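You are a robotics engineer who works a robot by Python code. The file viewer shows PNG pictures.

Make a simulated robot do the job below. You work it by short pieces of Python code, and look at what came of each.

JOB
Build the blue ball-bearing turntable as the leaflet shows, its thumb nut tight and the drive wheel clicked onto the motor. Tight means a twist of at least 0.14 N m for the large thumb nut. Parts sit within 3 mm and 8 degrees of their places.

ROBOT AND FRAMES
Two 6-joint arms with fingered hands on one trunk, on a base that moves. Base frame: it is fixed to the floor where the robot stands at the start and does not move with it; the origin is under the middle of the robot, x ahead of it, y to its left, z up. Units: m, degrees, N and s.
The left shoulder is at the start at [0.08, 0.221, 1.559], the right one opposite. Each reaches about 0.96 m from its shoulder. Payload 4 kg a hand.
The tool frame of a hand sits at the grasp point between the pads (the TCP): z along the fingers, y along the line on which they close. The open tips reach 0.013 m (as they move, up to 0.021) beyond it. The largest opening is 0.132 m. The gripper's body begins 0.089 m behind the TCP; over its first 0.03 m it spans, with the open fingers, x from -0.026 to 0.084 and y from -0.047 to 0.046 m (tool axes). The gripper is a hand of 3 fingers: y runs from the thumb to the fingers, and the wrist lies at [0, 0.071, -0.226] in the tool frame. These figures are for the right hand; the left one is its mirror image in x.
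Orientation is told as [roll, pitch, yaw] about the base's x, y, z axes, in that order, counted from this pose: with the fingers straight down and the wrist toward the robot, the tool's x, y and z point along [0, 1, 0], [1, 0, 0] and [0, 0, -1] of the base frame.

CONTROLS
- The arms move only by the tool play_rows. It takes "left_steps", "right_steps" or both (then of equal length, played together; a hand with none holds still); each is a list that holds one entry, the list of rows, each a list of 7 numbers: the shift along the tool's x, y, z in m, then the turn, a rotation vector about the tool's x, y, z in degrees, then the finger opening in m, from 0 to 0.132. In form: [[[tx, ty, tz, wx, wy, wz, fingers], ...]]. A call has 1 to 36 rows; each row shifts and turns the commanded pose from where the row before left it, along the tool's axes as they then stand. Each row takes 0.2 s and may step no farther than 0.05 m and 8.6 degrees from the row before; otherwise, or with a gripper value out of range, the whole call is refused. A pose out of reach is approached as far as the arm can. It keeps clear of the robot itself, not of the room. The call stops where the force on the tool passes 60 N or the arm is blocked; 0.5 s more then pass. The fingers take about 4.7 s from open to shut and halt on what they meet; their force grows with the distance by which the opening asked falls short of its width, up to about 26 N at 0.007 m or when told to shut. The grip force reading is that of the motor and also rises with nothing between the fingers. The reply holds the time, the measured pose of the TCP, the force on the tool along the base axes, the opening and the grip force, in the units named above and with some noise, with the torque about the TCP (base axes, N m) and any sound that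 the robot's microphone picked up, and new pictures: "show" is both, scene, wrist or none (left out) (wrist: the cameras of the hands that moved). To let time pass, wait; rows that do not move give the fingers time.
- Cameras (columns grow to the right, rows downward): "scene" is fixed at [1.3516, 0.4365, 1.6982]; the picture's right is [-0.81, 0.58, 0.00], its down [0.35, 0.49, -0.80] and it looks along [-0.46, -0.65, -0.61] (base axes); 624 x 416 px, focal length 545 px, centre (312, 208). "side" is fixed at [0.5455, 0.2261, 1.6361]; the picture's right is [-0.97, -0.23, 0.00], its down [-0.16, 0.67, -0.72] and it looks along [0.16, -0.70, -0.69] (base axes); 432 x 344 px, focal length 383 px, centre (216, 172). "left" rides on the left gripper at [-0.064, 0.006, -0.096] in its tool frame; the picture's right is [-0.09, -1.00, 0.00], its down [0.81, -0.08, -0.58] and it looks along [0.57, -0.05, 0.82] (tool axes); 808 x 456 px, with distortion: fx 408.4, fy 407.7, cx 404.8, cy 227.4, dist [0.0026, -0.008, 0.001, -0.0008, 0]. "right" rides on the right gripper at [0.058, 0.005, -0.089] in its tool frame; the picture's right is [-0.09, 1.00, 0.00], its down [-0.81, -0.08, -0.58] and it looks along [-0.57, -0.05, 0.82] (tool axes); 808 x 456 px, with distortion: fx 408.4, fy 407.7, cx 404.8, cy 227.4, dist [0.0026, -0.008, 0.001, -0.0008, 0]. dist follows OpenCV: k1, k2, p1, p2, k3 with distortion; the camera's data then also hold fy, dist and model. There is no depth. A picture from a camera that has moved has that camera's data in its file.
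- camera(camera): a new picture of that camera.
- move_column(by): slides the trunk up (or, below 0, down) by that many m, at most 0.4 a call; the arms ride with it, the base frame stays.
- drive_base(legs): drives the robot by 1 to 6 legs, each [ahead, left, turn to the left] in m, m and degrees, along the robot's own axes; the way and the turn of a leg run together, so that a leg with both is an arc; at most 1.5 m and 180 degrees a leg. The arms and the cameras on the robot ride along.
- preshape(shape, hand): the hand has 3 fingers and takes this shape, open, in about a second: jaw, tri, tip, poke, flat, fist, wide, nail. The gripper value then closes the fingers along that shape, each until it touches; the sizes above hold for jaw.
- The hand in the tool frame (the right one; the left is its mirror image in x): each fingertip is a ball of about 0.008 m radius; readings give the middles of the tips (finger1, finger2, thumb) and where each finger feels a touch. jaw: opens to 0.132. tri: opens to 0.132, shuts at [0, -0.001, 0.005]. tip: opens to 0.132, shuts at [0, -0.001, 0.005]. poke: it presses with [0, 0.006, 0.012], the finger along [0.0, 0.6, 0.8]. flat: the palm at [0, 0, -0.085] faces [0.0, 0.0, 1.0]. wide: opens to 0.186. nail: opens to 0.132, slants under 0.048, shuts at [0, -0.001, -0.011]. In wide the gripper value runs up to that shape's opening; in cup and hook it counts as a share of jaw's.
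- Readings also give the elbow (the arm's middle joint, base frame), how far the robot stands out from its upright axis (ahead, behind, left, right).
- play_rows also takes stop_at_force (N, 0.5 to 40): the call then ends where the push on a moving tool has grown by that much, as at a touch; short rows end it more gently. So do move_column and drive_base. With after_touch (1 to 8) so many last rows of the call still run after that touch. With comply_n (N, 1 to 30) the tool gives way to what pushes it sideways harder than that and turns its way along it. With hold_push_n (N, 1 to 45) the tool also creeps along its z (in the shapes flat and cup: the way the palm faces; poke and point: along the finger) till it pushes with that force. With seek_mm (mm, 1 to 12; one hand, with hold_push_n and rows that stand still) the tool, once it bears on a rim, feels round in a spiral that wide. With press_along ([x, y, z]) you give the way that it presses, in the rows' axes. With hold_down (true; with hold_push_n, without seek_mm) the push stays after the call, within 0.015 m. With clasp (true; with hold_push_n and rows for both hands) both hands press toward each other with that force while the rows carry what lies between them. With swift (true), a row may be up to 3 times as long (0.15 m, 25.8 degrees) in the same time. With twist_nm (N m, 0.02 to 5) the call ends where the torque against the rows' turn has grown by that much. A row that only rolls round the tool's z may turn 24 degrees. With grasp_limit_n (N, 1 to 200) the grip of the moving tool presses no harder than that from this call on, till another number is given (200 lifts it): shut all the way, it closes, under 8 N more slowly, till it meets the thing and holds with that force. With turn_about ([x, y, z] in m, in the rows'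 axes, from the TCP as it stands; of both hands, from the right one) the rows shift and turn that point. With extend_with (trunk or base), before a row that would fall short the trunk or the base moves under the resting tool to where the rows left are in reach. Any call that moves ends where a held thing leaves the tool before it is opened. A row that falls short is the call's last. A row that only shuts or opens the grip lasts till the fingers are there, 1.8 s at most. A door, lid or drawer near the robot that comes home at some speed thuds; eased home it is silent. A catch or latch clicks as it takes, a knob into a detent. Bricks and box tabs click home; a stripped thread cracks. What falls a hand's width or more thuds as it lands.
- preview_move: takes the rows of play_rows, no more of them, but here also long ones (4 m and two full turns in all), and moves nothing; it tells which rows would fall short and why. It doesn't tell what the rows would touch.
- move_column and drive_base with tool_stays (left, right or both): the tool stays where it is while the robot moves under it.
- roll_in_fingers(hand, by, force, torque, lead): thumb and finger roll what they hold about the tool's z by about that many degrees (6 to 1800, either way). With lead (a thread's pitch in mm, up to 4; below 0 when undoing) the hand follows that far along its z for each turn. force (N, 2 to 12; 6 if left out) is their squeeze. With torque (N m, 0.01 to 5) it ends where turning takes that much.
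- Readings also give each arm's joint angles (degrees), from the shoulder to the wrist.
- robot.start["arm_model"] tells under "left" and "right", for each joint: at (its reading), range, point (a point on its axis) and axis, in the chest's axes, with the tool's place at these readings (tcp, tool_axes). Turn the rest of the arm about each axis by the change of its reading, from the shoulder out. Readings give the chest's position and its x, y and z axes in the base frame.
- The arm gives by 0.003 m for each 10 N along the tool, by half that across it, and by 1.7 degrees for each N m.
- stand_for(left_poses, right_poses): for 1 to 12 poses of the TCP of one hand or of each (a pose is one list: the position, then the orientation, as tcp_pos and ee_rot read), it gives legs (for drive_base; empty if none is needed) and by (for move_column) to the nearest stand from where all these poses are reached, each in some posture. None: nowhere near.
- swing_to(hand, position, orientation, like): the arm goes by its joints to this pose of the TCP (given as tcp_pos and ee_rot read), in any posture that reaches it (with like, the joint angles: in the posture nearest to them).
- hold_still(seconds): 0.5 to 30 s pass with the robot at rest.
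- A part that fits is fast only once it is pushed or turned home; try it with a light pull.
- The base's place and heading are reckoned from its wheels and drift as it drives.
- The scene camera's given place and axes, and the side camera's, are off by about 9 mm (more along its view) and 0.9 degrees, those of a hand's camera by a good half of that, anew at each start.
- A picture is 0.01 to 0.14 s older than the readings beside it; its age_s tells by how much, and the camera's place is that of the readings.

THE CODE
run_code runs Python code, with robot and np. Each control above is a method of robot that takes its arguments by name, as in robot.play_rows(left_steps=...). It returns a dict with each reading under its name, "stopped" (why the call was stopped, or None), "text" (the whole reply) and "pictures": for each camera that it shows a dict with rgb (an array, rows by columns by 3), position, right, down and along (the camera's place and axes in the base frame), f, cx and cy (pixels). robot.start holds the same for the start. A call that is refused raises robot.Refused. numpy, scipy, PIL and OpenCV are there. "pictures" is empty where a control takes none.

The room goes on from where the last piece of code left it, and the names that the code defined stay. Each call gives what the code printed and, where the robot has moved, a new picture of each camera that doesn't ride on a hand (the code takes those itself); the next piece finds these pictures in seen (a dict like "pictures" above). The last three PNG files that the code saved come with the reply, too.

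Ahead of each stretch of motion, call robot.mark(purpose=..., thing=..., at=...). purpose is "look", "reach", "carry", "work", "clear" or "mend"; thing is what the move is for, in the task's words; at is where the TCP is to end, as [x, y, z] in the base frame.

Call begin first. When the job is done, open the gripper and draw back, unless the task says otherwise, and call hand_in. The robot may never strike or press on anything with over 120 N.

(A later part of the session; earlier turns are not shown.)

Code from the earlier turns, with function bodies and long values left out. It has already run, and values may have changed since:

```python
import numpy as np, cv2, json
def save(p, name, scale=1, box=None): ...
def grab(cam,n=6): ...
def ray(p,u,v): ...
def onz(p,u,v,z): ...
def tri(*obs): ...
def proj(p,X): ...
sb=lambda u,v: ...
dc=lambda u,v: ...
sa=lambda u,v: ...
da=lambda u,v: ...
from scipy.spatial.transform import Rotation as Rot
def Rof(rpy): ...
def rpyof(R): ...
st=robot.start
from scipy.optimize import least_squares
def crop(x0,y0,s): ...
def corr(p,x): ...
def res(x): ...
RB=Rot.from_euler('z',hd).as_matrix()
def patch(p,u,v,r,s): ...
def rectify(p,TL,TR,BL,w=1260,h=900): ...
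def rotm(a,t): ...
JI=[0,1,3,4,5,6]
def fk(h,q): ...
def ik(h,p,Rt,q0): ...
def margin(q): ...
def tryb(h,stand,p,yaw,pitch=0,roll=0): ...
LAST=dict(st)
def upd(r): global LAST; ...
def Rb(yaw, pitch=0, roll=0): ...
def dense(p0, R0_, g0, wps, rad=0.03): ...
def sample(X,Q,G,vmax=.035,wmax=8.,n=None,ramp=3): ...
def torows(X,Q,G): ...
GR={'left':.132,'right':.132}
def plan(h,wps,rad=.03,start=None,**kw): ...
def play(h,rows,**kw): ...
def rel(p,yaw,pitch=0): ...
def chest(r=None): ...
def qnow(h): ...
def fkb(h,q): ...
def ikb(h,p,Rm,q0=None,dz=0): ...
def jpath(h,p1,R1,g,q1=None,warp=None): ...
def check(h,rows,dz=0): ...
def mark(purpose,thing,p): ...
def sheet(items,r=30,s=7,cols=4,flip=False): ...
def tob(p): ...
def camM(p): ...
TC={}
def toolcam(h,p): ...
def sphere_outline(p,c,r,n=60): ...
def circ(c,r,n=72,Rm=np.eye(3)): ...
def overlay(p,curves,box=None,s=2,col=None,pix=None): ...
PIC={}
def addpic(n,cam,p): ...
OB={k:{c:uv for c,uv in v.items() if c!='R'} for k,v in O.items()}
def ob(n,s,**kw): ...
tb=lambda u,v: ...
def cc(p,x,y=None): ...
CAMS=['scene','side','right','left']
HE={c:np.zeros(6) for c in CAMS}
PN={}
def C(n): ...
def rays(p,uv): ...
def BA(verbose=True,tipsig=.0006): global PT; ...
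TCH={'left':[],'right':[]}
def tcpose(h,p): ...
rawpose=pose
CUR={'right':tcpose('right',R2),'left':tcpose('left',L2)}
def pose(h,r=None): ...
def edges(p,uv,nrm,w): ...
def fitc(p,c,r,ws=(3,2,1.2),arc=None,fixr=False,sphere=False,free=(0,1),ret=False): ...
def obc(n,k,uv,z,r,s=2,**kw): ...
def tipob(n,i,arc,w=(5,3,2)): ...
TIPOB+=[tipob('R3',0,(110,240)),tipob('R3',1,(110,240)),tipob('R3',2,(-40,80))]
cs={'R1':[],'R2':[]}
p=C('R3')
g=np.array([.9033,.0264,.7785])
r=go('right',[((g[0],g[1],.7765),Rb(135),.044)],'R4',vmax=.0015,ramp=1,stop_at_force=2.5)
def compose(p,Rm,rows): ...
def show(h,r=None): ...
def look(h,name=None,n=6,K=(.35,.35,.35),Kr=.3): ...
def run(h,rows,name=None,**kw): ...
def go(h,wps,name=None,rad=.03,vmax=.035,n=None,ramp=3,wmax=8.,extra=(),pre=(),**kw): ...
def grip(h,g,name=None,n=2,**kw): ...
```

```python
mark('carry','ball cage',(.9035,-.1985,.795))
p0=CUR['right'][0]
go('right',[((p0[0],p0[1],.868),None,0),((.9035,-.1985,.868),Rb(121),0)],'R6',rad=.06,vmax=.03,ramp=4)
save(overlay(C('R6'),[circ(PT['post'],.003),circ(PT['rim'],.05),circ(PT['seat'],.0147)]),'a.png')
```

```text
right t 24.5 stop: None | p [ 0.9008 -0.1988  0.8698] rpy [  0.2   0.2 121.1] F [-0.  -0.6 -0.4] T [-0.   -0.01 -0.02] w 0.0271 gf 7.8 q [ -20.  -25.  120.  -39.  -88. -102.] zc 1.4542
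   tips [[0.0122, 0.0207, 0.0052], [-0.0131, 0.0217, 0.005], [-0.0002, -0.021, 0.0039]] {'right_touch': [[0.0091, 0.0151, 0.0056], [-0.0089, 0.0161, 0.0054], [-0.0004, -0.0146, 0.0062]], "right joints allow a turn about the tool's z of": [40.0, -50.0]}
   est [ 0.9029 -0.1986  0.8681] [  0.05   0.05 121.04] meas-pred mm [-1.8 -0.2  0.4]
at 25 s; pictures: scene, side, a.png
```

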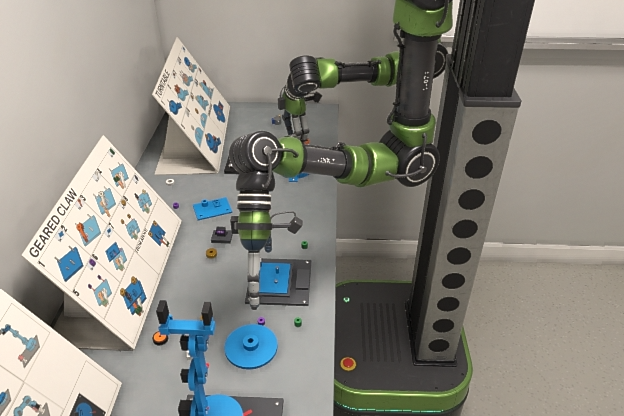

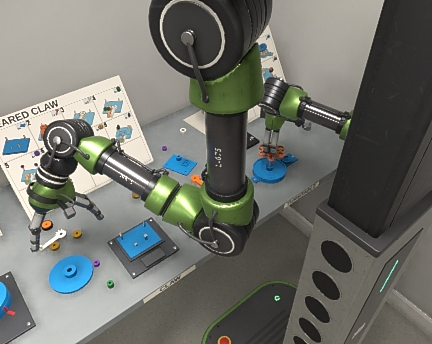

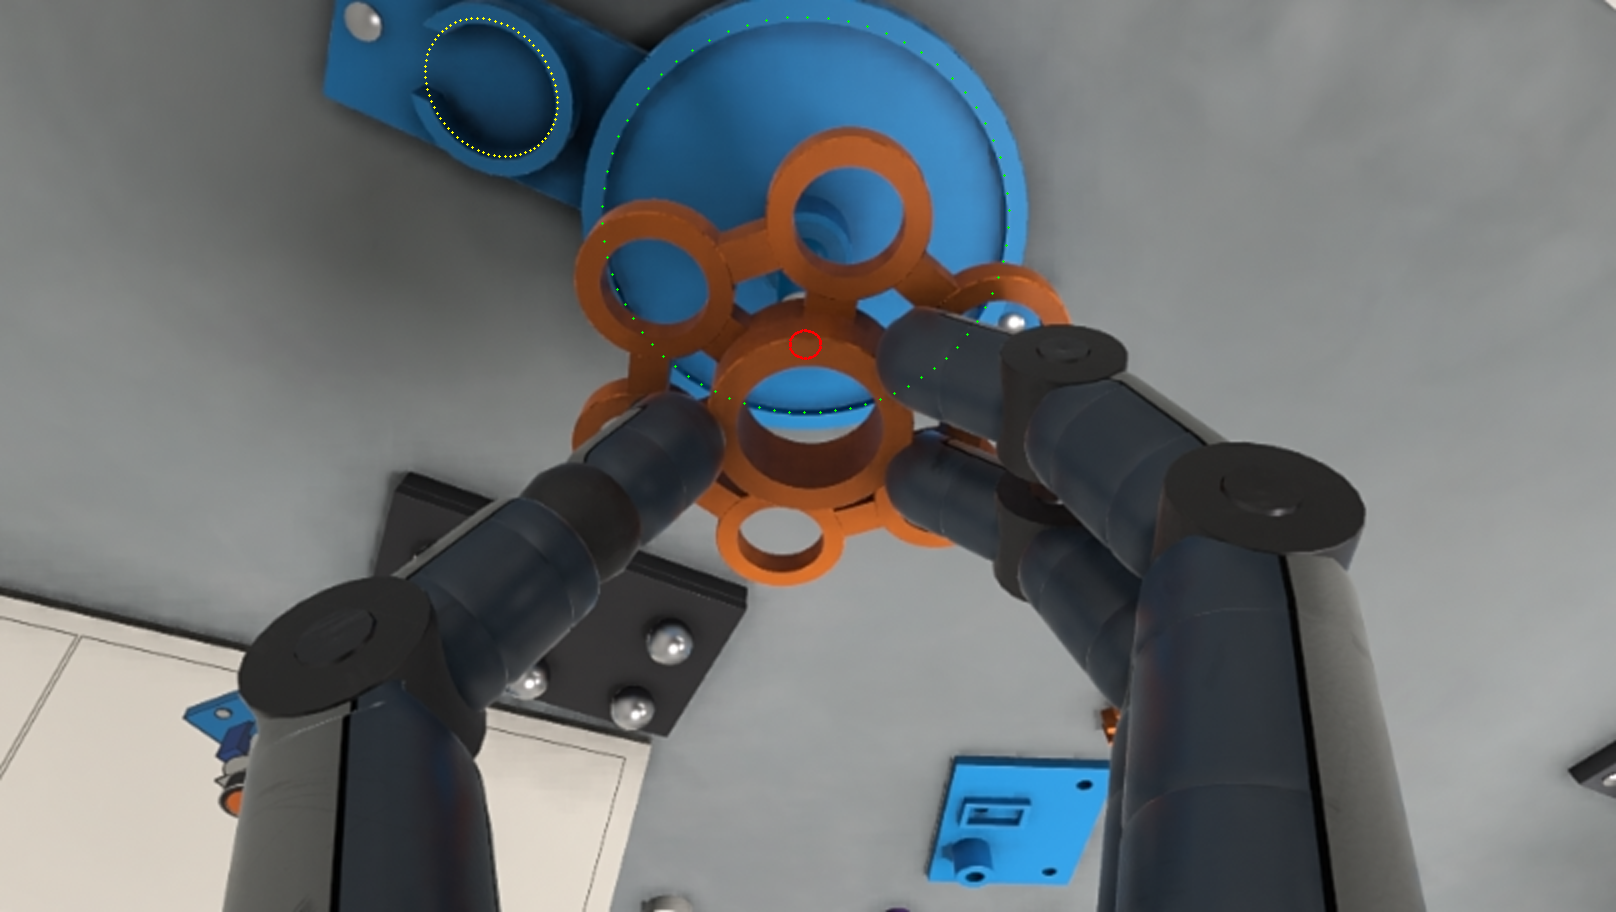

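```python
def BA(verbose=(),tipsig=.0015):
    global PT
    ks=[k for k in OB if len(OB[k])>1];ns=[n for n in PIC if PIC[n]['cam'] in('left','right') and any(n in OB[k] for k in ks)]
    o=24+6*len(ns)+1
    idx={n:[j for j,k in enumerate(ks) if n in OB[k]] for n in ['S','D']+ns}
    uvs={n:np.array([OB[ks[j]][n] for j in idx[n]]) for n in idx}
    sg={n:np.array([.2 if (ks[j],n) in FINE else (.5 if n in 'SD' else .6) for j in idx[n]])[:,None] for n in idx}
    def res(x,rep=False):
        he={c:x[6*i:6*i+6] for i,c in enumerate(CAMS)};pn={n:x[24+6*i:30+6*i] for i,n in enumerate(ns)};X=x[o:].reshape(-1,3);r=[[(x[o-1]-.0085)/.0007]]
        for c in CAMS: r.append(he[c]/(np.array([.03]*3+[.03]*3) if c in('scene','side') else np.array([.004,.004,.02,.008,.008,.008])))
        for n in ns: r.append(pn[n]/np.array([.0007]*3+[.0022]*3))
        for n in idx:
            e=proj(cc(PIC[n],he[PIC[n]['cam']],pn.get(n)),X[idx[n]])-uvs[n];r.append((e/sg[n]).ravel())
            bad=[(ks[j],a.round(1)) for j,a,s_ in zip(idx[n],e,sg[n]) if np.abs(a).max()>2.5*s_] if rep else 0
            if bad: print(n,'outliers',bad)
        for h,t,uv in TIPOB:
            q=cc(toolcam(h,PIC['R1']),he[h]);r.append((np.linalg.norm(np.cross(rays(q,uv),np.array(t)-q['position']),axis=1)-x[o-1])/tipsig)
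        D_=dict(zip(ks,X))
        for f in CONS: r.append(np.atleast_1d(f(D_)))
        return np.concatenate(r)
    x0=np.concatenate([HE[c] for c in CAMS]+[PN.get(n,np.zeros(6)) for n in ns]+[[.0085]]+[tri(*[(C(n),*uv) for n,uv in OB[k].items()])[0] for k in ks])
    s=least_squares(res,x0,x_scale=.001,loss='soft_l1',f_scale=2,max_nfev=15,ftol=1e-4);x=s.x;res(x,True)
    sd=np.sqrt(np.diag(np.linalg.inv(s.jac.T@s.jac)))
    for i,c in enumerate(CAMS):
        HE[c]=x[6*i:6*i+6]
        if i>1:print(c,(HE[c]*1000).round(1),'sd',(sd[6*i:6*i+6]*1000).round(1))
    for i,n in enumerate(ns): PN[n]=x[24+6*i:30+6*i]
    PT={k:x[o+3*j:o+3*j+3] for j,k in enumerate(ks)};print('cost',round(s.cost,1),'last pose corr',ns[-1],(PN[ns[-1]]*1000).round(1))
    for j,k in enumerate(ks):
        if k in verbose: print(k,PT[k],(sd[o+3*j:o+3*j+3]*1000).round(1))
FINE={(k,n) for k in OB for n in OB[k] if n[0]=='R' and (k.startswith('pk') or k in('cage','rim','seat','post'))}
_obc=obc
def obc(n,k,*a,**kw): FINE.add((k,n));return _obc(n,k,*a,**kw)
same=lambda D_,ks,s=.0002:np.diff([D_[k][2] for k in ks])/s
CONS=[lambda D_:(D_['post']-D_['rim'])[:2]/.0001,lambda D_:same(D_,['pk145','pk205','pk265','pk25'],.0001),lambda D_:same(D_,['b1','b2','b3','b6','b5','b4']),lambda D_:same(D_,['tr1','tr2','tr3','tr4']),
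 lambda D_:same(D_,['tabA','tabB','tabC','tabD']),lambda D_:same(D_,['scr1','scr2','scr3','scr4']),lambda D_:same(D_,['scr5','scr6','scr7']),lambda D_:same(D_,['leafBR','leafBL','clBL'],.0005),lambda D_:same(D_,['nutA','nutB','nutC'],.0005),lambda D_:same(D_,['bscrew','bscrew2'])]
cs=[obc('R6','rim',(805,232),.7774,.0497,ws=(6,3,1),arc=[(-10,175),(255,285)]),obc('R6','seat',(490,93),.7728,.0147,arc=[(-170,110)])]
ob('R6',2,bscrew=(1014,324),bscrew2=(363,21),tabB=(325,93),b3=(669,643),b6=(632,709),leafBL=(650,743),tr1=(668,737),tr2=(747,607),tr3=(395,491))
obc('R4','cage',(811,428),.774,.0119);obc('R4','pk205',(849,222),.7655,.0085);obc('R4','pk265',(655,289),.7655,.0085);obc('R4','pk25',(781,536),.7655,.0085,arc=[(130,390)])
BA(('post','rim','seat','cage','pk25','b1','b2','b3','b4','b5','b6','tr1','tabA','leafBL'))
def heldcage(n):
    p=C(n);z=PIC[n]['tcp'][0][2]-.0068
    c,r,e,m=fitc(p,onz(p,405,215,z),.0119);print('hub',c,r,e)
    for uv in((849,225),(653,292),(780,539)):
        c2,r2,e,m=fitc(p,onz(p,uv[0]/2,uv[1]/2,z-.0085),.0085);print(c2,r2,np.linalg.norm((c2-c)[:2]),np.degrees(np.arctan2(*(c2-c)[1::-1])))
    return c
c=heldcage('R6');print('need',PT['rim']-c)
p=C('R2');print(fitc(p,onz(p,466.5,114,.787),.011,arc=[(30,200)]))
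save(overlay(C('R6'),cs),'a.png')
```

```text
R6 rim [ 0.9041 -0.1984  0.7774] 49.93 0.03 52
R6 seat [ 0.904  -0.2781  0.7728] 14.63 0.07 67
R4 cage [0.9038 0.0265 0.774 ] 11.99 0.02 90
R4 pk205 [0.8756 0.0108 0.7655] 8.46 0.02 90
R4 pk265 [ 0.9032 -0.0057  0.7655] 8.45 0.03 90
R4 pk25 [0.932  0.0422 0.7655] 8.44 0.02 69
L1 outliers [('stud', array([-2.1,  0.4]))]
right [  1.2  -3.9 -22.7  -5.8   0.5   4. ] sd [0.6 0.7 1.7 3.  2.7 2.5]
left [-0.9 -3.4 -6.3  5.3  5.2 12.1] sd [1.1 1.1 1.6 4.5 4.9 3.5]
cost 64.2 last pose corr R6 [-0.3 -0.1 -0.2 -0.1  0.4  0. ]
leafBL [ 1.1344 -0.1611  0.7617] [1.8 1.2 2.1]
cage [0.9023 0.0264 0.7749] [1.  1.  1.7]
post [ 0.9027 -0.1988  0.8332] [1.2 0.7 2. ]
tabA [ 0.8819 -0.3159  0.7635] [1.4 1.  2.7]
tr1 [ 1.1115 -0.1601  0.7731] [2.2 1.2 2.3]
b1 [ 1.0538 -0.2603  0.7779] [2.  1.1 2.4]
b2 [ 1.0537 -0.2199  0.7781] [1.9 1.  2.4]
b3 [ 1.0531 -0.1797  0.7777] [1.9 1.  2.4]
b4 [ 1.0958 -0.2605  0.7763] [2.3 1.1 2.6]
b5 [ 1.0962 -0.2198  0.7765] [2.3 1.1 2.5]
b6 [ 1.0934 -0.18    0.7777] [2.2 1.1 2.4]
pk25 [0.9302 0.042  0.7664] [1.1 1.  1.7]
rim [ 0.9026 -0.1988  0.7796] [1.2 0.7 2.2]
seat [ 0.9029 -0.2778  0.7738] [1.3 0.8 2.2]
hub [ 0.9023 -0.1977  0.8613] 0.012026823046885887 0.1
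[ 0.8712 -0.2061  0.8528] 0.008488808127173958 0.032209572858074756 -165.04683832157755
[ 0.8939 -0.2289  0.8528] 0.008456793240961607 0.032208677579547915 -105.00918960258963
[ 0.9331 -0.1893  0.8528] 0.008457209170687407 0.031949009771938264 15.258796085898773
need [ 0.0004 -0.0011 -0.0818]
(array([ 0.903 , -0.1987,  0.787 ]), np.float64(0.011429343411840551), 0.07, 42)
at 25 s; pictures: a.png
```

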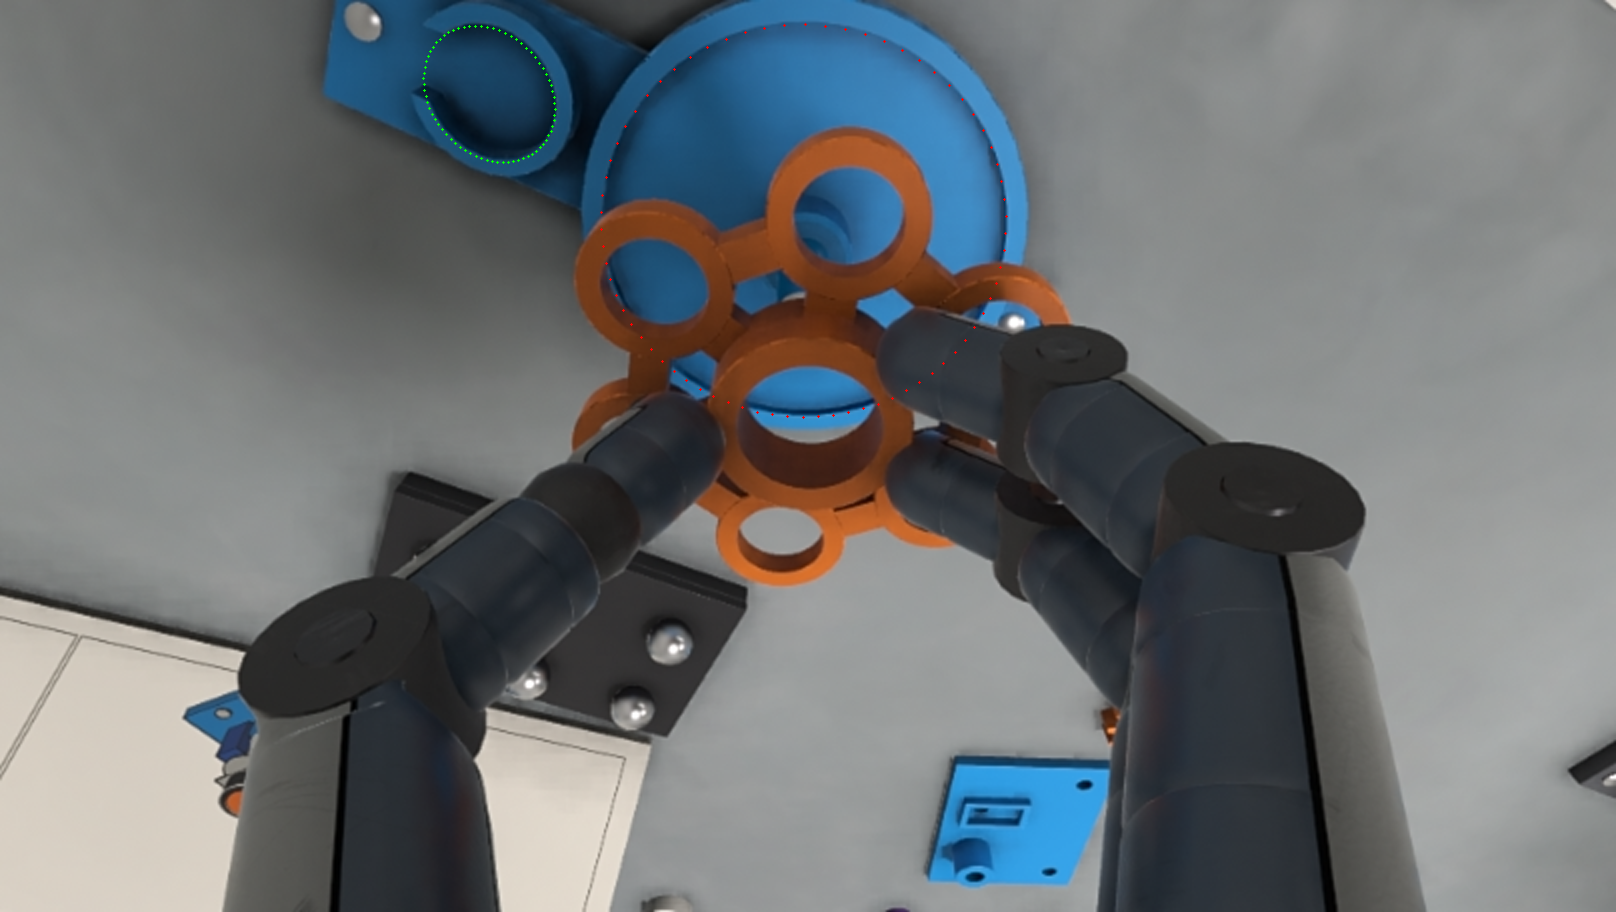

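```python
p0=CUR['right'][0]
go('right',[((p0[0]+.0004,p0[1]-.0011,.812),Rb(121),0)],'R7',vmax=.012,ramp=2)
c=heldcage('R7');p=C('R7')
a=fitc(p,PT['rim'],.0495,ws=(6,3,1),arc=[(20,160)]);print(a)
b=fitc(p,PT['post'],.003,ws=(6,3,1));print(b)
save(overlay(p,[circ(PT['post'],.003),circ(*a[:2]),circ(*b[:2]),circ(c,.012)]),'a.png')
```

```text
right t 26.3 stop: None | p [ 0.9032 -0.1998  0.8121] rpy [  0.1   0.1 121.1] F [-0.1  0.6  0.1] T [ 0.02 -0.02  0.01] w 0.0271 gf 7.6 q [-20. -24. 110. -40. -81. -96.] zc 1.4542
   tips [[0.0122, 0.0207, 0.0052], [-0.0131, 0.0217, 0.005], [-0.0002, -0.021, 0.0039]] {'right_touch': [[0.0095, 0.0147, 0.0058], [-0.0083, 0.0159, 0.0069], [-0.0002, -0.015, 0.006]], "right joints allow a turn about the tool's z of": [50.0, -50.0]}
   est [ 0.9034 -0.1995  0.8117] [  0.03   0.01 121.05] meas-pred mm [ 0.4  0.5 -0.9]
hub [ 0.9033 -0.1985  0.8049] 0.012029273205050045 0.07
[ 0.8721 -0.2069  0.7964] 0.0084867222755395 0.032329958072071896 -165.00951783965084
[ 0.8949 -0.2298  0.7964] 0.008437667085542867 0.03234561903632718 -105.12536581380134
[ 0.9342 -0.19    0.7964] 0.0084889379504071 0.03196887205672344 15.46803572934417
(array([ 0.9013, -0.2002,  0.7796]), np.float64(0.04906302341060292), 0.03, 34)
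(array([ 0.9017, -0.2002,  0.8332]), np.float64(0.003006037877262972), 0.02, 87)
at 26 s; pictures: scene, side, a.png
```

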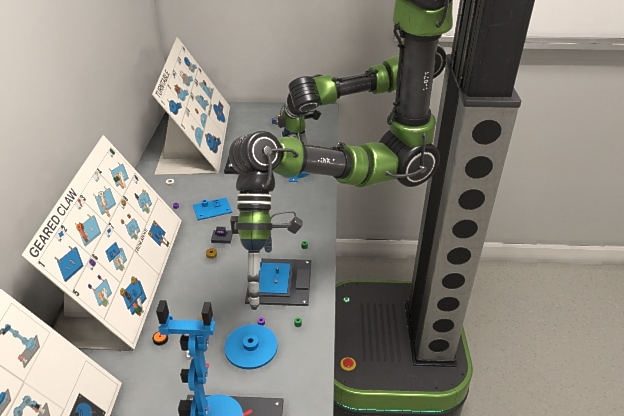

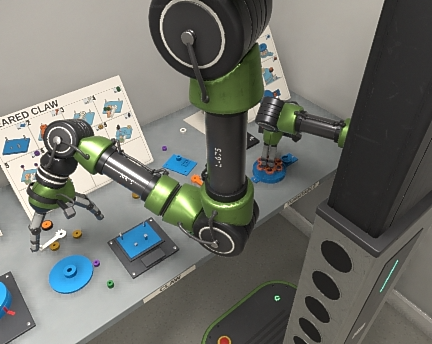

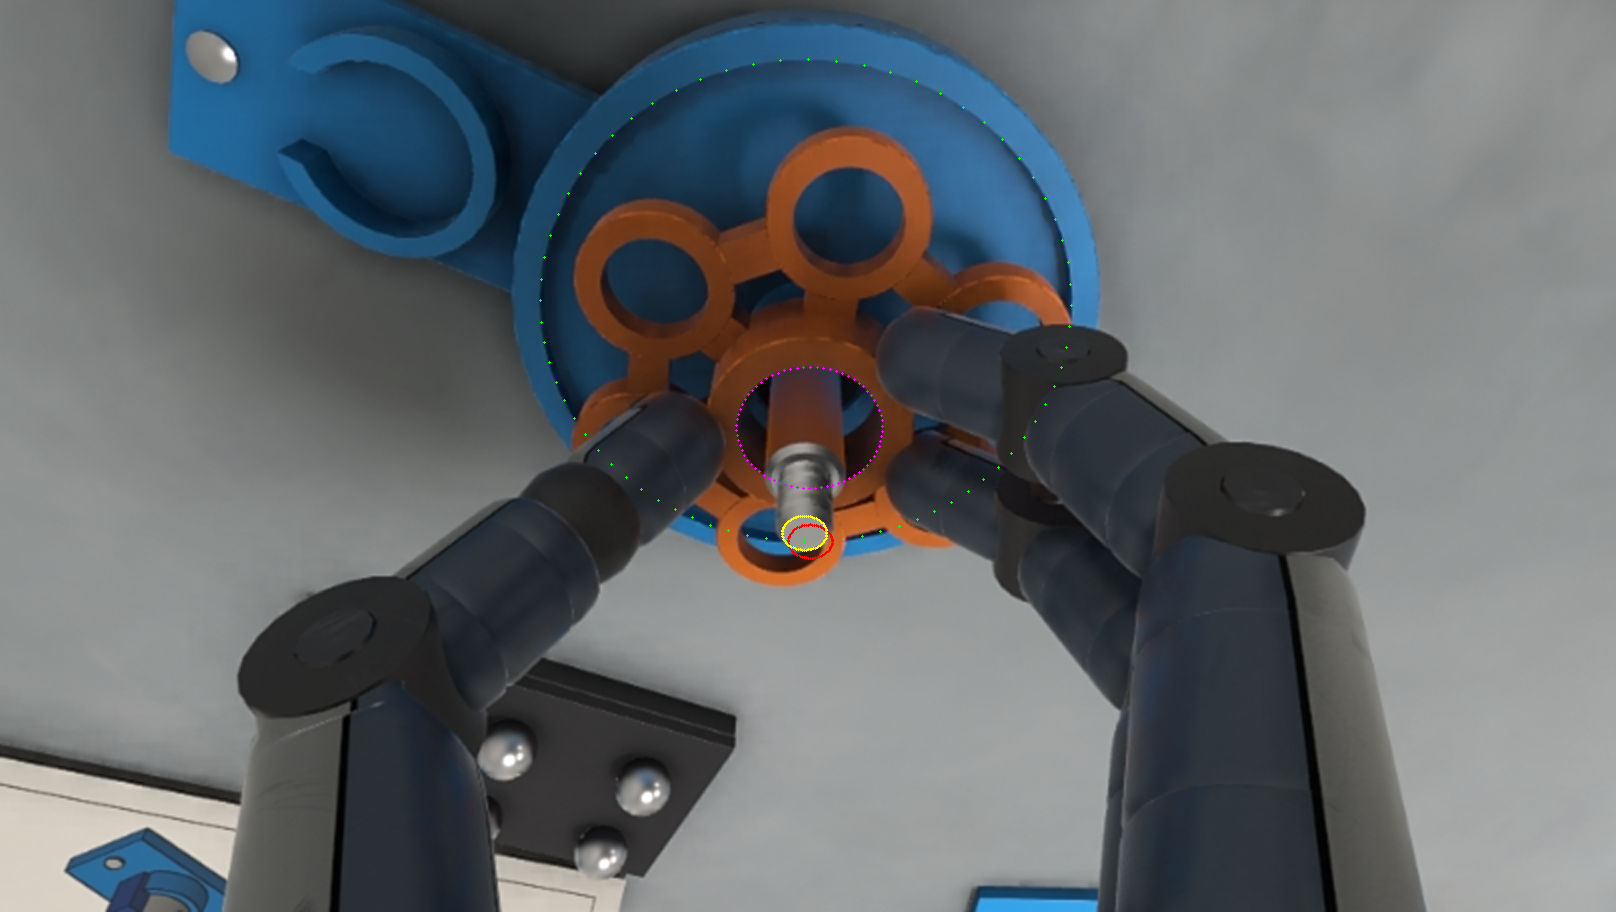

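```python
cs=[obc('R7','rim',a[0],.7796,.0491,arc=[(0,200),(255,290)]),obc('R7','seat',(375,148),.7738,.0147,ws=(6,3,1),arc=[(-170,110)]),obc('R7','post',b[0],0,.003)]
ob('R7',2,bscrew2=(212,56),tabB=(170,151),b3=(643,789),b6=(601,853),b2=(506,753),leafBL=(627,878),tr1=(640,877),tr2=(737,742))
BA(('post','rim','seat','cage','pk25','b1','b2','b3','b4','b5','b6','tr1','tabA','leafBL'))
dz=C('R4')['position'][2]-PT['cage'][2];print(dz)
p=C('R7');z=p['position'][2]-dz
c,r,e,m=fitc(p,onz(p,405,215,z),.0119);print('hub',c,r,e,'need',PT['rim']-c)
print(fitc(p,PT['rim'],.0491,arc=[(0,200),(255,290)]),fitc(p,PT['seat'],.0147,arc=[(-170,110)]))
for k in('b2','b3','b6'):print(fitc(p,PT[k],.008,sphere=True))
save(overlay(C('R7'),cs),'a.png')
```

```text
R7 rim [ 0.9015 -0.2001  0.7796] 49.25 0.07 56
R7 seat [ 0.902  -0.2792  0.7738] 14.66 0.05 66
R7 post [ 0.9016 -0.2002  0.8332] 3.01 0.08 87
L1 outliers [('stud', array([-1.9,  0.4]))]
L2 outliers [('stud', array([ 1.6, -0.5]))]
R7 outliers [('tr1', array([ 1.6, -0.3])), ('tr2', array([-0.7,  2.6]))]
right [  1.3  -3.7 -22.5  -5.2   0.2   3.9] sd [0.5 0.7 1.6 2.8 2.4 2.3]
left [-0.9 -3.3 -6.3  5.3  5.3 12.1] sd [1.  1.1 1.6 4.5 4.8 3.4]
cost 92.1 last pose corr R7 [ 0.6  0.9 -0.6 -0.3 -0.   0.7]
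leafBL [ 1.1344 -0.161   0.7619] [1.7 1.1 1.9]
cage [0.9023 0.0264 0.7749] [1.  1.  1.7]
post [ 0.9039 -0.1982  0.8305] [1.1 0.7 1.7]
tabA [ 0.8813 -0.3154  0.7651] [1.3 0.9 2. ]
tr1 [ 1.1128 -0.1603  0.7718] [1.9 1.1 2. ]
b1 [ 1.0528 -0.2603  0.7786] [1.6 1.  1.9]
b2 [ 1.0526 -0.2199  0.7786] [1.6 0.9 1.9]
b3 [ 1.0531 -0.1797  0.7784] [1.5 0.9 1.9]
b4 [ 1.0946 -0.2604  0.7772] [1.7 1.1 1.9]
b5 [ 1.0952 -0.2199  0.7774] [1.7 1.1 1.9]
b6 [ 1.0938 -0.1799  0.7778] [1.7 1.  1.9]
pk25 [0.9303 0.042  0.7664] [1.  1.  1.7]
rim [ 0.904  -0.1981  0.775 ] [1.1 0.7 1.8]
seat [ 0.9025 -0.2777  0.7742] [1.2 0.8 1.8]
0.11073296030615376
hub [ 0.9033 -0.1977  0.8055] 0.011890791057481462 0.11 need [ 0.0007 -0.0004 -0.0305]
(array([ 0.905 , -0.1982,  0.775 ]), np.float64(0.050061620287964036), 0.58, 32) (array([ 0.9023, -0.2777,  0.7742]), np.float64(0.014551798369386335), 0.06, 66)
(array([ 1.0542, -0.2195,  0.7786]), np.float64(0.0065448990394152825), 0.24, 90)
(array([ 1.0519, -0.18  ,  0.7784]), np.float64(0.007950605735157804), 0.07, 88)
(array([ 1.0929, -0.18  ,  0.7778]), np.float64(0.007942047065610613), 0.19, 86)
at 26 s; pictures: a.png
```

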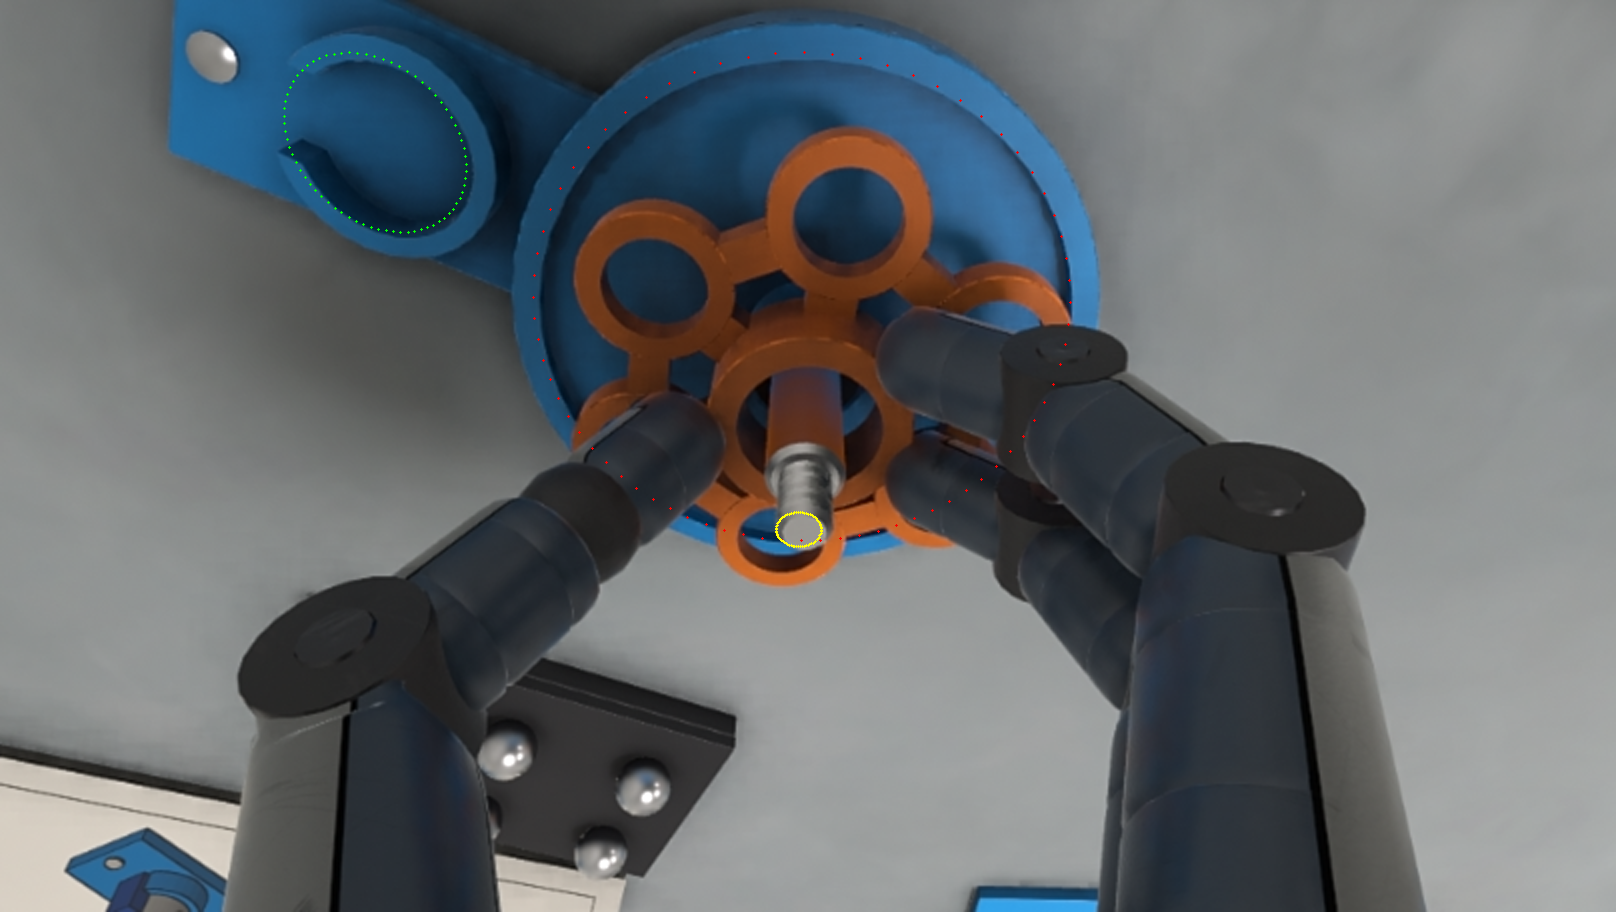

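```python
RHO={}
def obc(n,k,uv,z,r,s=2,sig=None,**kw):
    p=C(n);c=onz(p,uv[0]/s-.5,uv[1]/s-.5,z) if len(uv)==2 else np.array(uv);c,r,e,m=fitc(p,c,r,**kw)
    FINE.add((k,n));OB.setdefault(k,{})[n]=tuple(proj(p,c));print(n,k,c,round(r*1000,2),e,m)
    if not kw.get('fixr') and not kw.get('sphere'): RHO.setdefault(k,{})[n]=(r/(p['position'][2]-c[2]),(sig or .2)*((c-p['position'])@p['along'])/408)
    return proj(p,sphere_outline(p,c,r) if kw.get('sphere') else circ(c,r))
def reobc(n,k,z,r,**kw): u,v=OB[k][n];return obc(n,k,((u+.5)*2,(v+.5)*2),z,r,ws=(1.5,1),**kw)
for n,arc in(('R1',None),('R2',None),('R6',[(-10,175),(255,285)]),('R7',[(0,200),(255,290)])):
    reobc(n,'rim',.7775,.05,arc=arc);reobc(n,'seat',.7735,.01463,arc=[(-140,110)])
for n in('R1','R2','R3','R4'):
    reobc(n,'cage',.7745,.0119)
    for k in('pk205','pk265'):reobc(n,k,.766,.00843)
def BA(verbose=(),tipsig=.0015):
    global PT,RAD
    ks=[k for k in OB if len(OB[k])>1];ns=[n for n in PIC if PIC[n]['cam'] in('left','right') and any(n in OB[k] for k in ks)]
    o=24+6*len(ns)+1;RAD={}
    idx={n:[j for j,k in enumerate(ks) if n in OB[k]] for n in ['S','D']+ns}
    uvs={n:np.array([OB[ks[j]][n] for j in idx[n]]) for n in idx}
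    sg={n:np.array([.2 if (ks[j],n) in FINE else (.5 if n in 'SD' else .8) for j in idx[n]])[:,None] for n in idx}
    def res(x,rep=False):
        he={c:x[6*i:6*i+6] for i,c in enumerate(CAMS)};pn={n:x[24+6*i:30+6*i] for i,n in enumerate(ns)};X=x[o:].reshape(-1,3);r=[[(x[o-1]-.0085)/.0007]];zc={}
        for c in CAMS: r.append(he[c]/(np.array([.03]*3+[.03]*3) if c in('scene','side') else np.array([.004,.004,.02,.008,.008,.008])))
        for n in ns: r.append(pn[n]/np.array([.0007]*3+[.0022]*3))
        for n in idx:
            q=cc(PIC[n],he[PIC[n]['cam']],pn.get(n));zc[n]=q['position'][2]
            e=proj(q,X[idx[n]])-uvs[n];r.append((e/sg[n]).ravel())
            bad=[(ks[j],a.round(1)) for j,a,s_ in zip(idx[n],e,sg[n]) if np.abs(a).max()>2.5*s_] if rep else 0
            if bad: print(n,'outliers',bad)
        D_=dict(zip(ks,X))
        for h in('left','right'):
            q=cc(toolcam(h,PIC['R1']),he[h]);r.append((np.linalg.norm(np.cross(TD[h][1]@camM(q).T,TD[h][0]-q['position']),axis=1)-x[o-1])/tipsig)
        for k in RHO:
            if k in D_:
                v=np.array([a[0]*(zc[n]-D_[k][2]) for n,a in RHO[k].items()]);s_=np.array([a[1] for a in RHO[k].values()]);RAD[k]=np.average(v,weights=s_**-2);r.append((v-RAD[k])/s_)
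        for f in CONS: r.append(np.atleast_1d(f(D_)))
        return np.concatenate(r)
    q0=dict(PIC['R1']);q0['right'],q0['down'],q0['along']=np.eye(3)
    TD={h:(np.array([t for h_,t,uv in TIPOB if h_==h for a in uv]),rays(q0,[a for h_,t,uv in TIPOB if h_==h for a in uv])) for h in('left','right')}
    x0=np.concatenate([HE[c] for c in CAMS]+[PN.get(n,np.zeros(6)) for n in ns]+[[.0085]]+[PT[k] if k in PT else tri(*[(C(n),*uv) for n,uv in OB[k].items()])[0] for k in ks])
    s=least_squares(res,x0,x_scale=.001,loss='soft_l1',f_scale=2,max_nfev=12,ftol=1e-4);x=s.x;res(x,True)
    sd=np.sqrt(np.diag(np.linalg.inv(s.jac.T@s.jac)))
    for i,c in enumerate(CAMS):
        HE[c]=x[6*i:6*i+6]
        if i>1:print(c,(HE[c]*1000).round(1),'sd',(sd[6*i:6*i+6]*1000).round(1))
    for i,n in enumerate(ns): PN[n]=x[24+6*i:30+6*i]
    PT={k:x[o+3*j:o+3*j+3] for j,k in enumerate(ks)};print('cost',round(s.cost,1),'last pose corr',ns[-1],(PN[ns[-1]]*1000).round(1))
    for j,k in enumerate(ks):
        if k in verbose: print(k,PT[k],(sd[o+3*j:o+3*j+3]*1000).round(1),round(RAD.get(k,0)*1000,2))
OB['tr2'].pop('R7')
BA(('post','rim','seat','cage','pk205','b1','b2','b3','b4','b5','b6','tr1','tabA','leafBL'))
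dz=C('R4')['position'][2]-PT['cage'][2];print(dz)
p=C('R7');z=p['position'][2]-dz
c,r,e,m=fitc(p,onz(p,405,215,z),.0119);print('hub',c,r,e,'need',PT['rim']-c)
```

```text
R1 rim [ 0.9033 -0.1984  0.7775] 50.03 0.03 90
R1 seat [ 0.9029 -0.2779  0.7735] 14.62 0.0 62
R2 rim [ 0.9033 -0.1985  0.7775] 49.96 0.02 90
R2 seat [ 0.9029 -0.2779  0.7735] 14.61 0.04 62
R6 rim [ 0.9031 -0.1985  0.7775] 49.87 0.04 52
R6 seat [ 0.9028 -0.2779  0.7735] 14.57 0.04 61
R7 rim [ 0.9029 -0.1987  0.7775] 49.74 0.16 55
R7 seat [ 0.9026 -0.278   0.7735] 14.64 0.03 60
R1 cage [0.9024 0.0268 0.7745] 11.83 0.01 90
R1 pk205 [0.8745 0.0111 0.766 ] 8.31 0.03 90
R1 pk265 [ 0.902  -0.0052  0.766 ] 8.31 0.01 90
R2 cage [0.9025 0.0268 0.7745] 11.83 0.01 90
R2 pk205 [0.8745 0.0112 0.766 ] 8.35 0.01 90
R2 pk265 [ 0.902  -0.0052  0.766 ] 8.34 0.0 90
R3 cage [0.9025 0.0265 0.7745] 11.89 0.0 90
R3 pk205 [0.8745 0.011  0.766 ] 8.39 0.05 90
R3 pk265 [ 0.902  -0.0054  0.766 ] 8.37 0.04 90
R4 cage [0.9025 0.0266 0.7745] 11.9 0.01 90
R4 pk205 [0.8745 0.011  0.766 ] 8.42 0.04 90
R4 pk265 [ 0.902  -0.0054  0.766 ] 8.41 0.03 90
right [  1.4  -3.4 -21.9  -2.6  -1.3   4.1] sd [0.5 0.7 1.7 2.6 2.3 2.4]
left [-0.7 -3.7 -5.7  4.1  3.3 12. ] sd [1.1 1.1 1.6 4.6 4.9 3.6]
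cost 34.4 last pose corr R7 [ 0.6  0.8 -0.5  0.1  0.1  0.8]
leafBL [ 1.1335 -0.1617  0.7614] [1.7 1.1 2. ] 0
cage [0.9027 0.0266 0.7737] [1.  1.  1.7] 11.91
post [ 0.9035 -0.1986  0.831 ] [1.1 0.7 1.6] 0
tabA [ 0.8816 -0.3162  0.7634] [1.3 1.  2.2] 0
tr1 [ 1.1126 -0.1609  0.7713] [2.2 1.2 2.2] 0
b1 [ 1.0531 -0.2608  0.7775] [1.7 1.1 2. ] 0
b2 [ 1.0532 -0.2202  0.7775] [1.7 1.  2. ] 0
b3 [ 1.0535 -0.18    0.7774] [1.6 1.  2. ] 0
b4 [ 1.0933 -0.2609  0.7774] [1.9 1.2 2. ] 0
b5 [ 1.0935 -0.2206  0.7774] [1.8 1.1 2. ] 0
b6 [ 1.0932 -0.1805  0.7774] [1.8 1.1 2. ] 0
pk205 [0.8747 0.0111 0.7652] [1.  0.9 1.8] 8.41
rim [ 0.9035 -0.1986  0.776 ] [1.1 0.7 1.8] 50.16
seat [ 0.9028 -0.2782  0.7729] [1.2 0.8 1.8] 14.64
0.11126232638766487
hub [ 0.9037 -0.1978  0.8047] 0.01192226360363817 0.11 need [-0.0002 -0.0009 -0.0286]
at 26 s; pictures: none, as the robot has not moved
```

```python
p0=CUR['right'][0];x,y=p0[0]-.0002,p0[1]-.0009
r=go('right',[((x,y,p0[2]-.002),None,0),((x,y,.786),None,0)],'R8',vmax=.0025,ramp=2,rad=.001,stop_at_force=3)
save(overlay(C('R8'),[circ(PT['post'],.003),circ(PT['rim'],.05)]),'a.png')
```

```text
right t 29.0 stop: stopped in row 11 (right hand): the force on the tool changed by as much as was asked; the commanded pose now lies on the row's line, as far along as the tool got | p [ 0.9037 -0.1992  0.7927] rpy [  0.1   0.1 121.1] F [-0.   0.2  1.2] T [-0.02  0.01  0.03] w 0.0274 gf 7.7 q [-20. -23. 107. -40. -78. -95.] zc 1.4542
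   tips [[0.0122, 0.0207, 0.0052], [-0.0131, 0.0217, 0.005], [-0.0002, -0.021, 0.0039]] {'right_touch': [[0.009, 0.0151, 0.0066], [-0.0087, 0.0159, 0.0068], [-0.0006, -0.0154, 0.0062]], "right joints allow a turn about the tool's z of": [60.0, -50.0]}
   est [ 0.9035 -0.2002  0.7932] [  0.05   0.03 121.08] meas-pred mm [0.8 0.7 7.2]
at 29 s; pictures: scene, side, a.png
```

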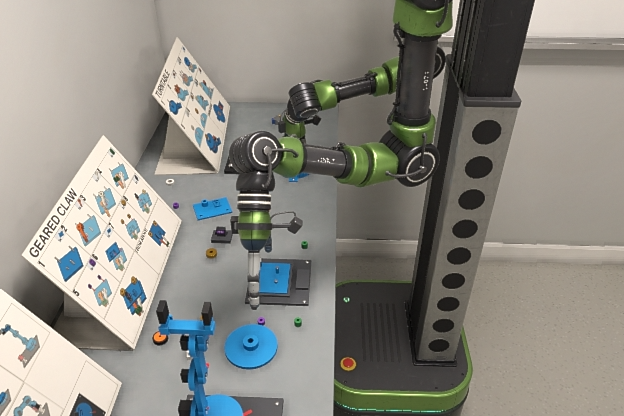

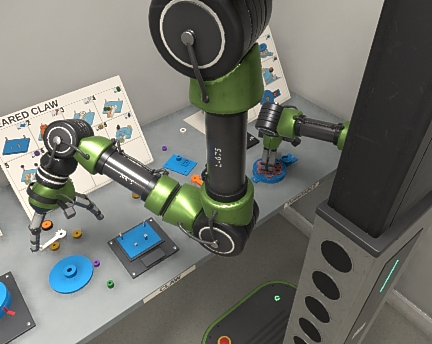

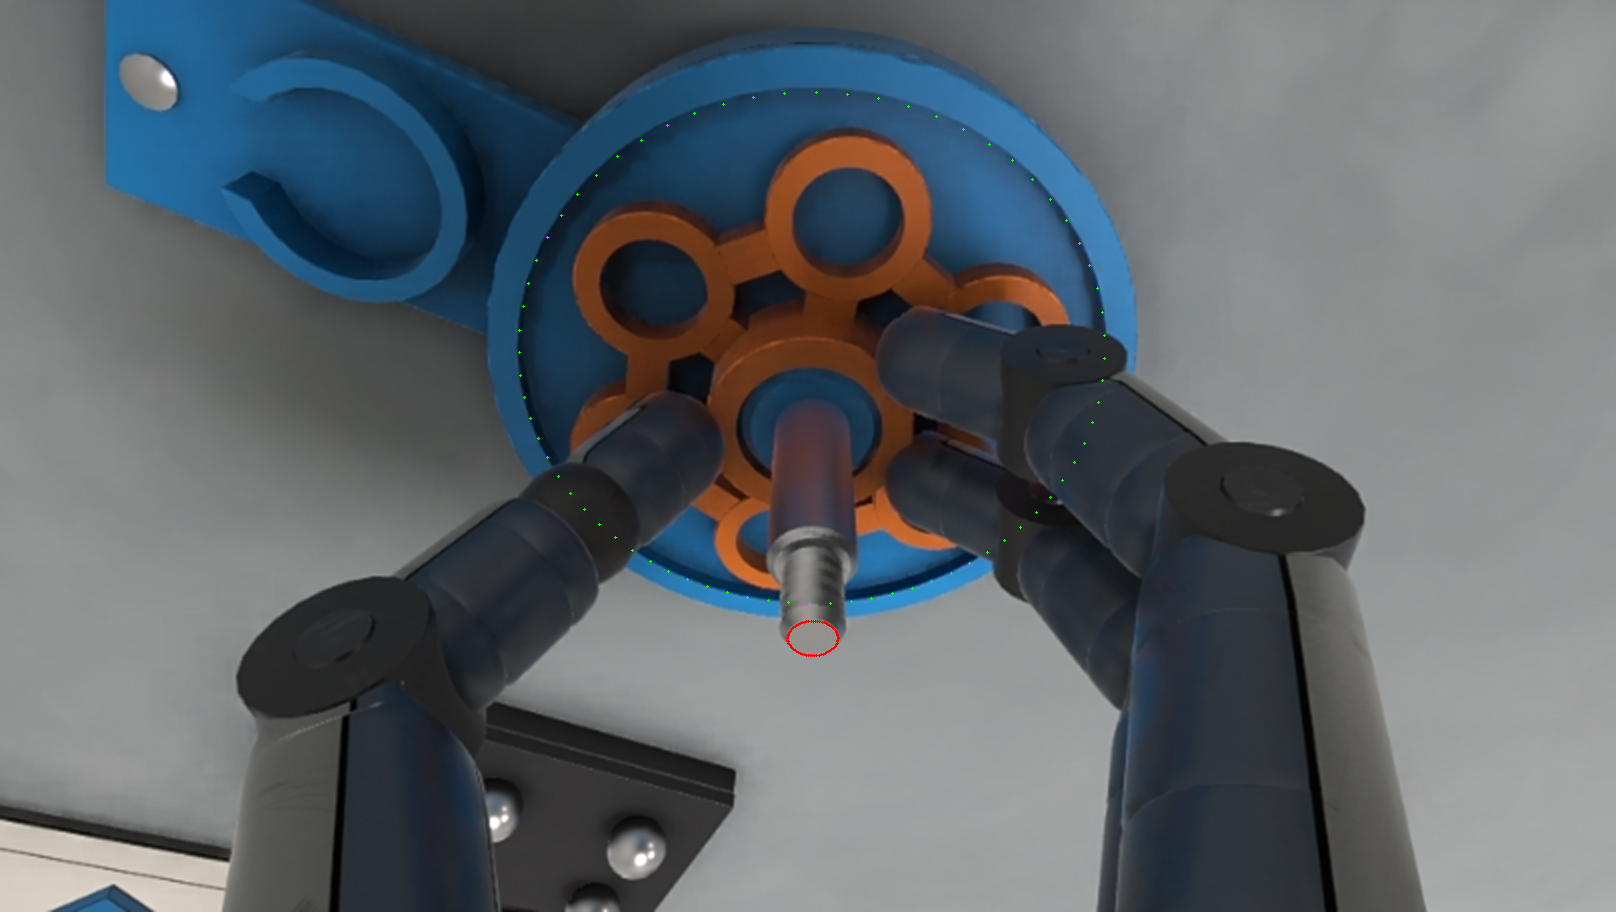

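```python
pix=[obc('R8','rim',PT['rim'],0,.0501,arc=[(0,200),(255,290)]),obc('R8','seat',PT['seat'],0,.01464,arc=[(-170,110)]),obc('R8','post',PT['post'],0,.003),obc('R7','post',PT['post'],0,.003)]
for n,k in(('R7','b3'),('R7','b6'),('R8','b3'),('R6','b3'),('R6','b6')): obc(n,k,PT[k],0,.0079,sphere=True,fixr=True,ws=(3,2,1))
ob('R8',2,bscrew2=(148,82),tabB=(107,183))
BA(('post','rim','seat','b1','b2','b3','b4','b5','b6','tr1','leafBL'))
p=C('R8');z=p['position'][2]-(C('R4')['position'][2]-PT['cage'][2])
c,r,e,m=fitc(p,onz(p,405,215,z),.0119,arc=[(-20,200)]);print('hub',c,r,e)
for uv in((847,225),(652,294)):
    c2,r2,e,m=fitc(p,onz(p,uv[0]/2,uv[1]/2,z-.0085),.0085);print(c2,r2,np.degrees(np.arctan2(*(c2-c)[1::-1])))
CG=c
q=cc(toolcam('right',PIC['R5']),HE['right'])
for nm,uv,xs in(('f dist',(1063,352),(.022,.025)),('f mid',(1263,490),(.025,.028)),('t dist',(580,522),(0,)),('t mid',(335,636),(.013,.016))):
    o,d=ray(q,uv[0]/2,uv[1]/2)
    for x in xs:print(nm,o+d*(x-o[0])/d[0])
for h in TCH: print(h,np.mean([a[0] for a in TCH[h]],0),TC[h][0],np.degrees(Rot.from_matrix(np.mean([a[1] for a in TCH[h]],0)@TC[h][1].T).as_rotvec()))
```

```text
R8 rim [ 0.903  -0.1989  0.776 ] 50.11 0.08 53
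R8 seat [ 0.9024 -0.2786  0.7729] 14.66 0.07 65
R8 post [ 0.9032 -0.1988  0.831 ] 3.01 0.04 84
R7 post [ 0.9035 -0.1987  0.831 ] 3.04 0.05 87
R7 b3 [ 1.0522 -0.1803  0.7774] 7.9 0.13 88
R7 b6 [ 1.0922 -0.1806  0.7774] 7.9 0.16 87
R8 b3 [ 1.0515 -0.1806  0.7774] 7.9 0.14 90
R6 b3 [ 1.0525 -0.1803  0.7774] 7.9 0.13 86
R6 b6 [ 1.0927 -0.1805  0.7774] 7.9 0.2 90
right [  1.5  -3.4 -21.9  -2.6  -1.4   4.1] sd [0.5 0.7 1.7 2.4 2.2 2.2]
left [-0.7 -3.6 -5.8  4.1  3.3 12. ] sd [1.1 1.1 1.6 4.6 4.9 3.5]
cost 37.3 last pose corr R8 [ 0.3  0.2 -0.   0.5 -0.6 -0. ]
leafBL [ 1.1335 -0.1617  0.7615] [1.7 1.1 1.9] 0
post [ 0.9034 -0.1987  0.8312] [1.  0.7 1.6] 3.02
tr1 [ 1.1125 -0.1609  0.7714] [2.1 1.1 2.1] 0
b1 [ 1.0533 -0.2608  0.777 ] [1.5 1.  1.8] 0
b2 [ 1.0537 -0.2202  0.777 ] [1.5 0.9 1.8] 0
b3 [ 1.053  -0.1801  0.777 ] [1.4 0.9 1.8] 0
b4 [ 1.0936 -0.261   0.777 ] [1.7 1.1 1.8] 0
b5 [ 1.0938 -0.2206  0.777 ] [1.7 1.1 1.8] 0
b6 [ 1.0933 -0.1804  0.777 ] [1.6 1.  1.8] 0
rim [ 0.9034 -0.1986  0.7762] [1.  0.7 1.6] 50.12
seat [ 0.9028 -0.2782  0.773 ] [1.2 0.7 1.7] 14.64
hub [ 0.9038 -0.199   0.7867] 0.011911402259732024 0.03
[ 0.8728 -0.2073  0.7782] 0.008419794741174555 -164.97018558682217
[ 0.8955 -0.23    0.7782] 0.008417035618909325 -104.89037606102106
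f dist [ 0.022   0.0349 -0.0145]
f dist [ 0.025   0.0333 -0.0198]
f mid [ 0.025   0.0439 -0.0475]
f mid [ 0.028   0.0417 -0.0511]
t dist [ 0.     -0.0324 -0.0134]
t mid [ 0.013  -0.0477 -0.0457]
t mid [ 0.016  -0.0449 -0.0486]
left [-0.0627  0.0061 -0.0967] [-0.0638  0.0061 -0.0962] [-0.  0. -0.]
right [ 0.0569  0.0051 -0.0881] [ 0.0578  0.0052 -0.0888] [-0.042   0.0308  0.0006]
at 29 s; pictures: none, as the robot has not moved
```

```python
def yv(yaw): return np.array([np.cos(np.radians(yaw)),np.sin(np.radians(yaw)),0])
p0=CUR['right'][0]
mark('clear','ball cage',(p0[0],p0[1],.86))
grip('right',.042,n=1)
g=PT['b1']-.003*yv(100)
mark('reach','ball',(g[0],g[1],.786))
go('right',[((p0[0],p0[1],.862),None,.042),((.96,-.222,.862),Rb(113),.036),((g[0],g[1],.835),Rb(100),.024),((g[0],g[1],.803),Rb(100),.022)],'R9',rad=.018,vmax=.028)
save(overlay(C('R9'),[sphere_outline(C('R9'),PT['b%d'%i],.0079,30) for i in range(1,7)]),'a.png')
```

```text
right t 30.6 stop: None | p [ 0.9042 -0.199   0.7927] rpy [  0.1   0.1 121.1] F [ 0.2 -0.5  1.6] T [0.01 0.01 0.  ] w 0.0381 gf 0.0 q [-20. -23. 107. -40. -78. -95.] zc 1.4542
   tips [[0.0122, 0.0253, 0.0048], [-0.0121, 0.0255, 0.0048], [0.0001, -0.0254, 0.0027]] {'left_mean force': [0.11, 0.04, -0.04], 'right_mean force': [-0.27, -0.11, 1.3], 'right_touch': [[0.014, 0.0251, 0.0134], None, None], "right joints allow a turn about the tool's z of": [60.0, -50.0]}
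   est [ 0.904  -0.1999  0.7934] [  0.06   0.04 121.09] meas-pred mm [1.4 0.8 0.5]
right t 34.0 stop: None | p [ 1.0534 -0.2646  0.8042] rpy [  0.   -0.3 100.2] F [ 0.1 -0.1 -0.5] T [ 0.01 -0.    0.  ] w 0.0212 gf 0.2 q [ -3.   1.  87. -40. -84. -94.] zc 1.4543
   tips [[0.0122, 0.0182, 0.0053], [-0.0126, 0.0176, 0.0048], [-0.0007, -0.0185, 0.0032]] {"right joints allow a turn about the tool's z of": [60.0, -60.0]}
   est [ 1.0538 -0.264   0.8033] [ -0.    -0.07 100.06] meas-pred mm [-0.1 -0.8  0.9]
at 34 s; pictures: scene, side, a.png
```

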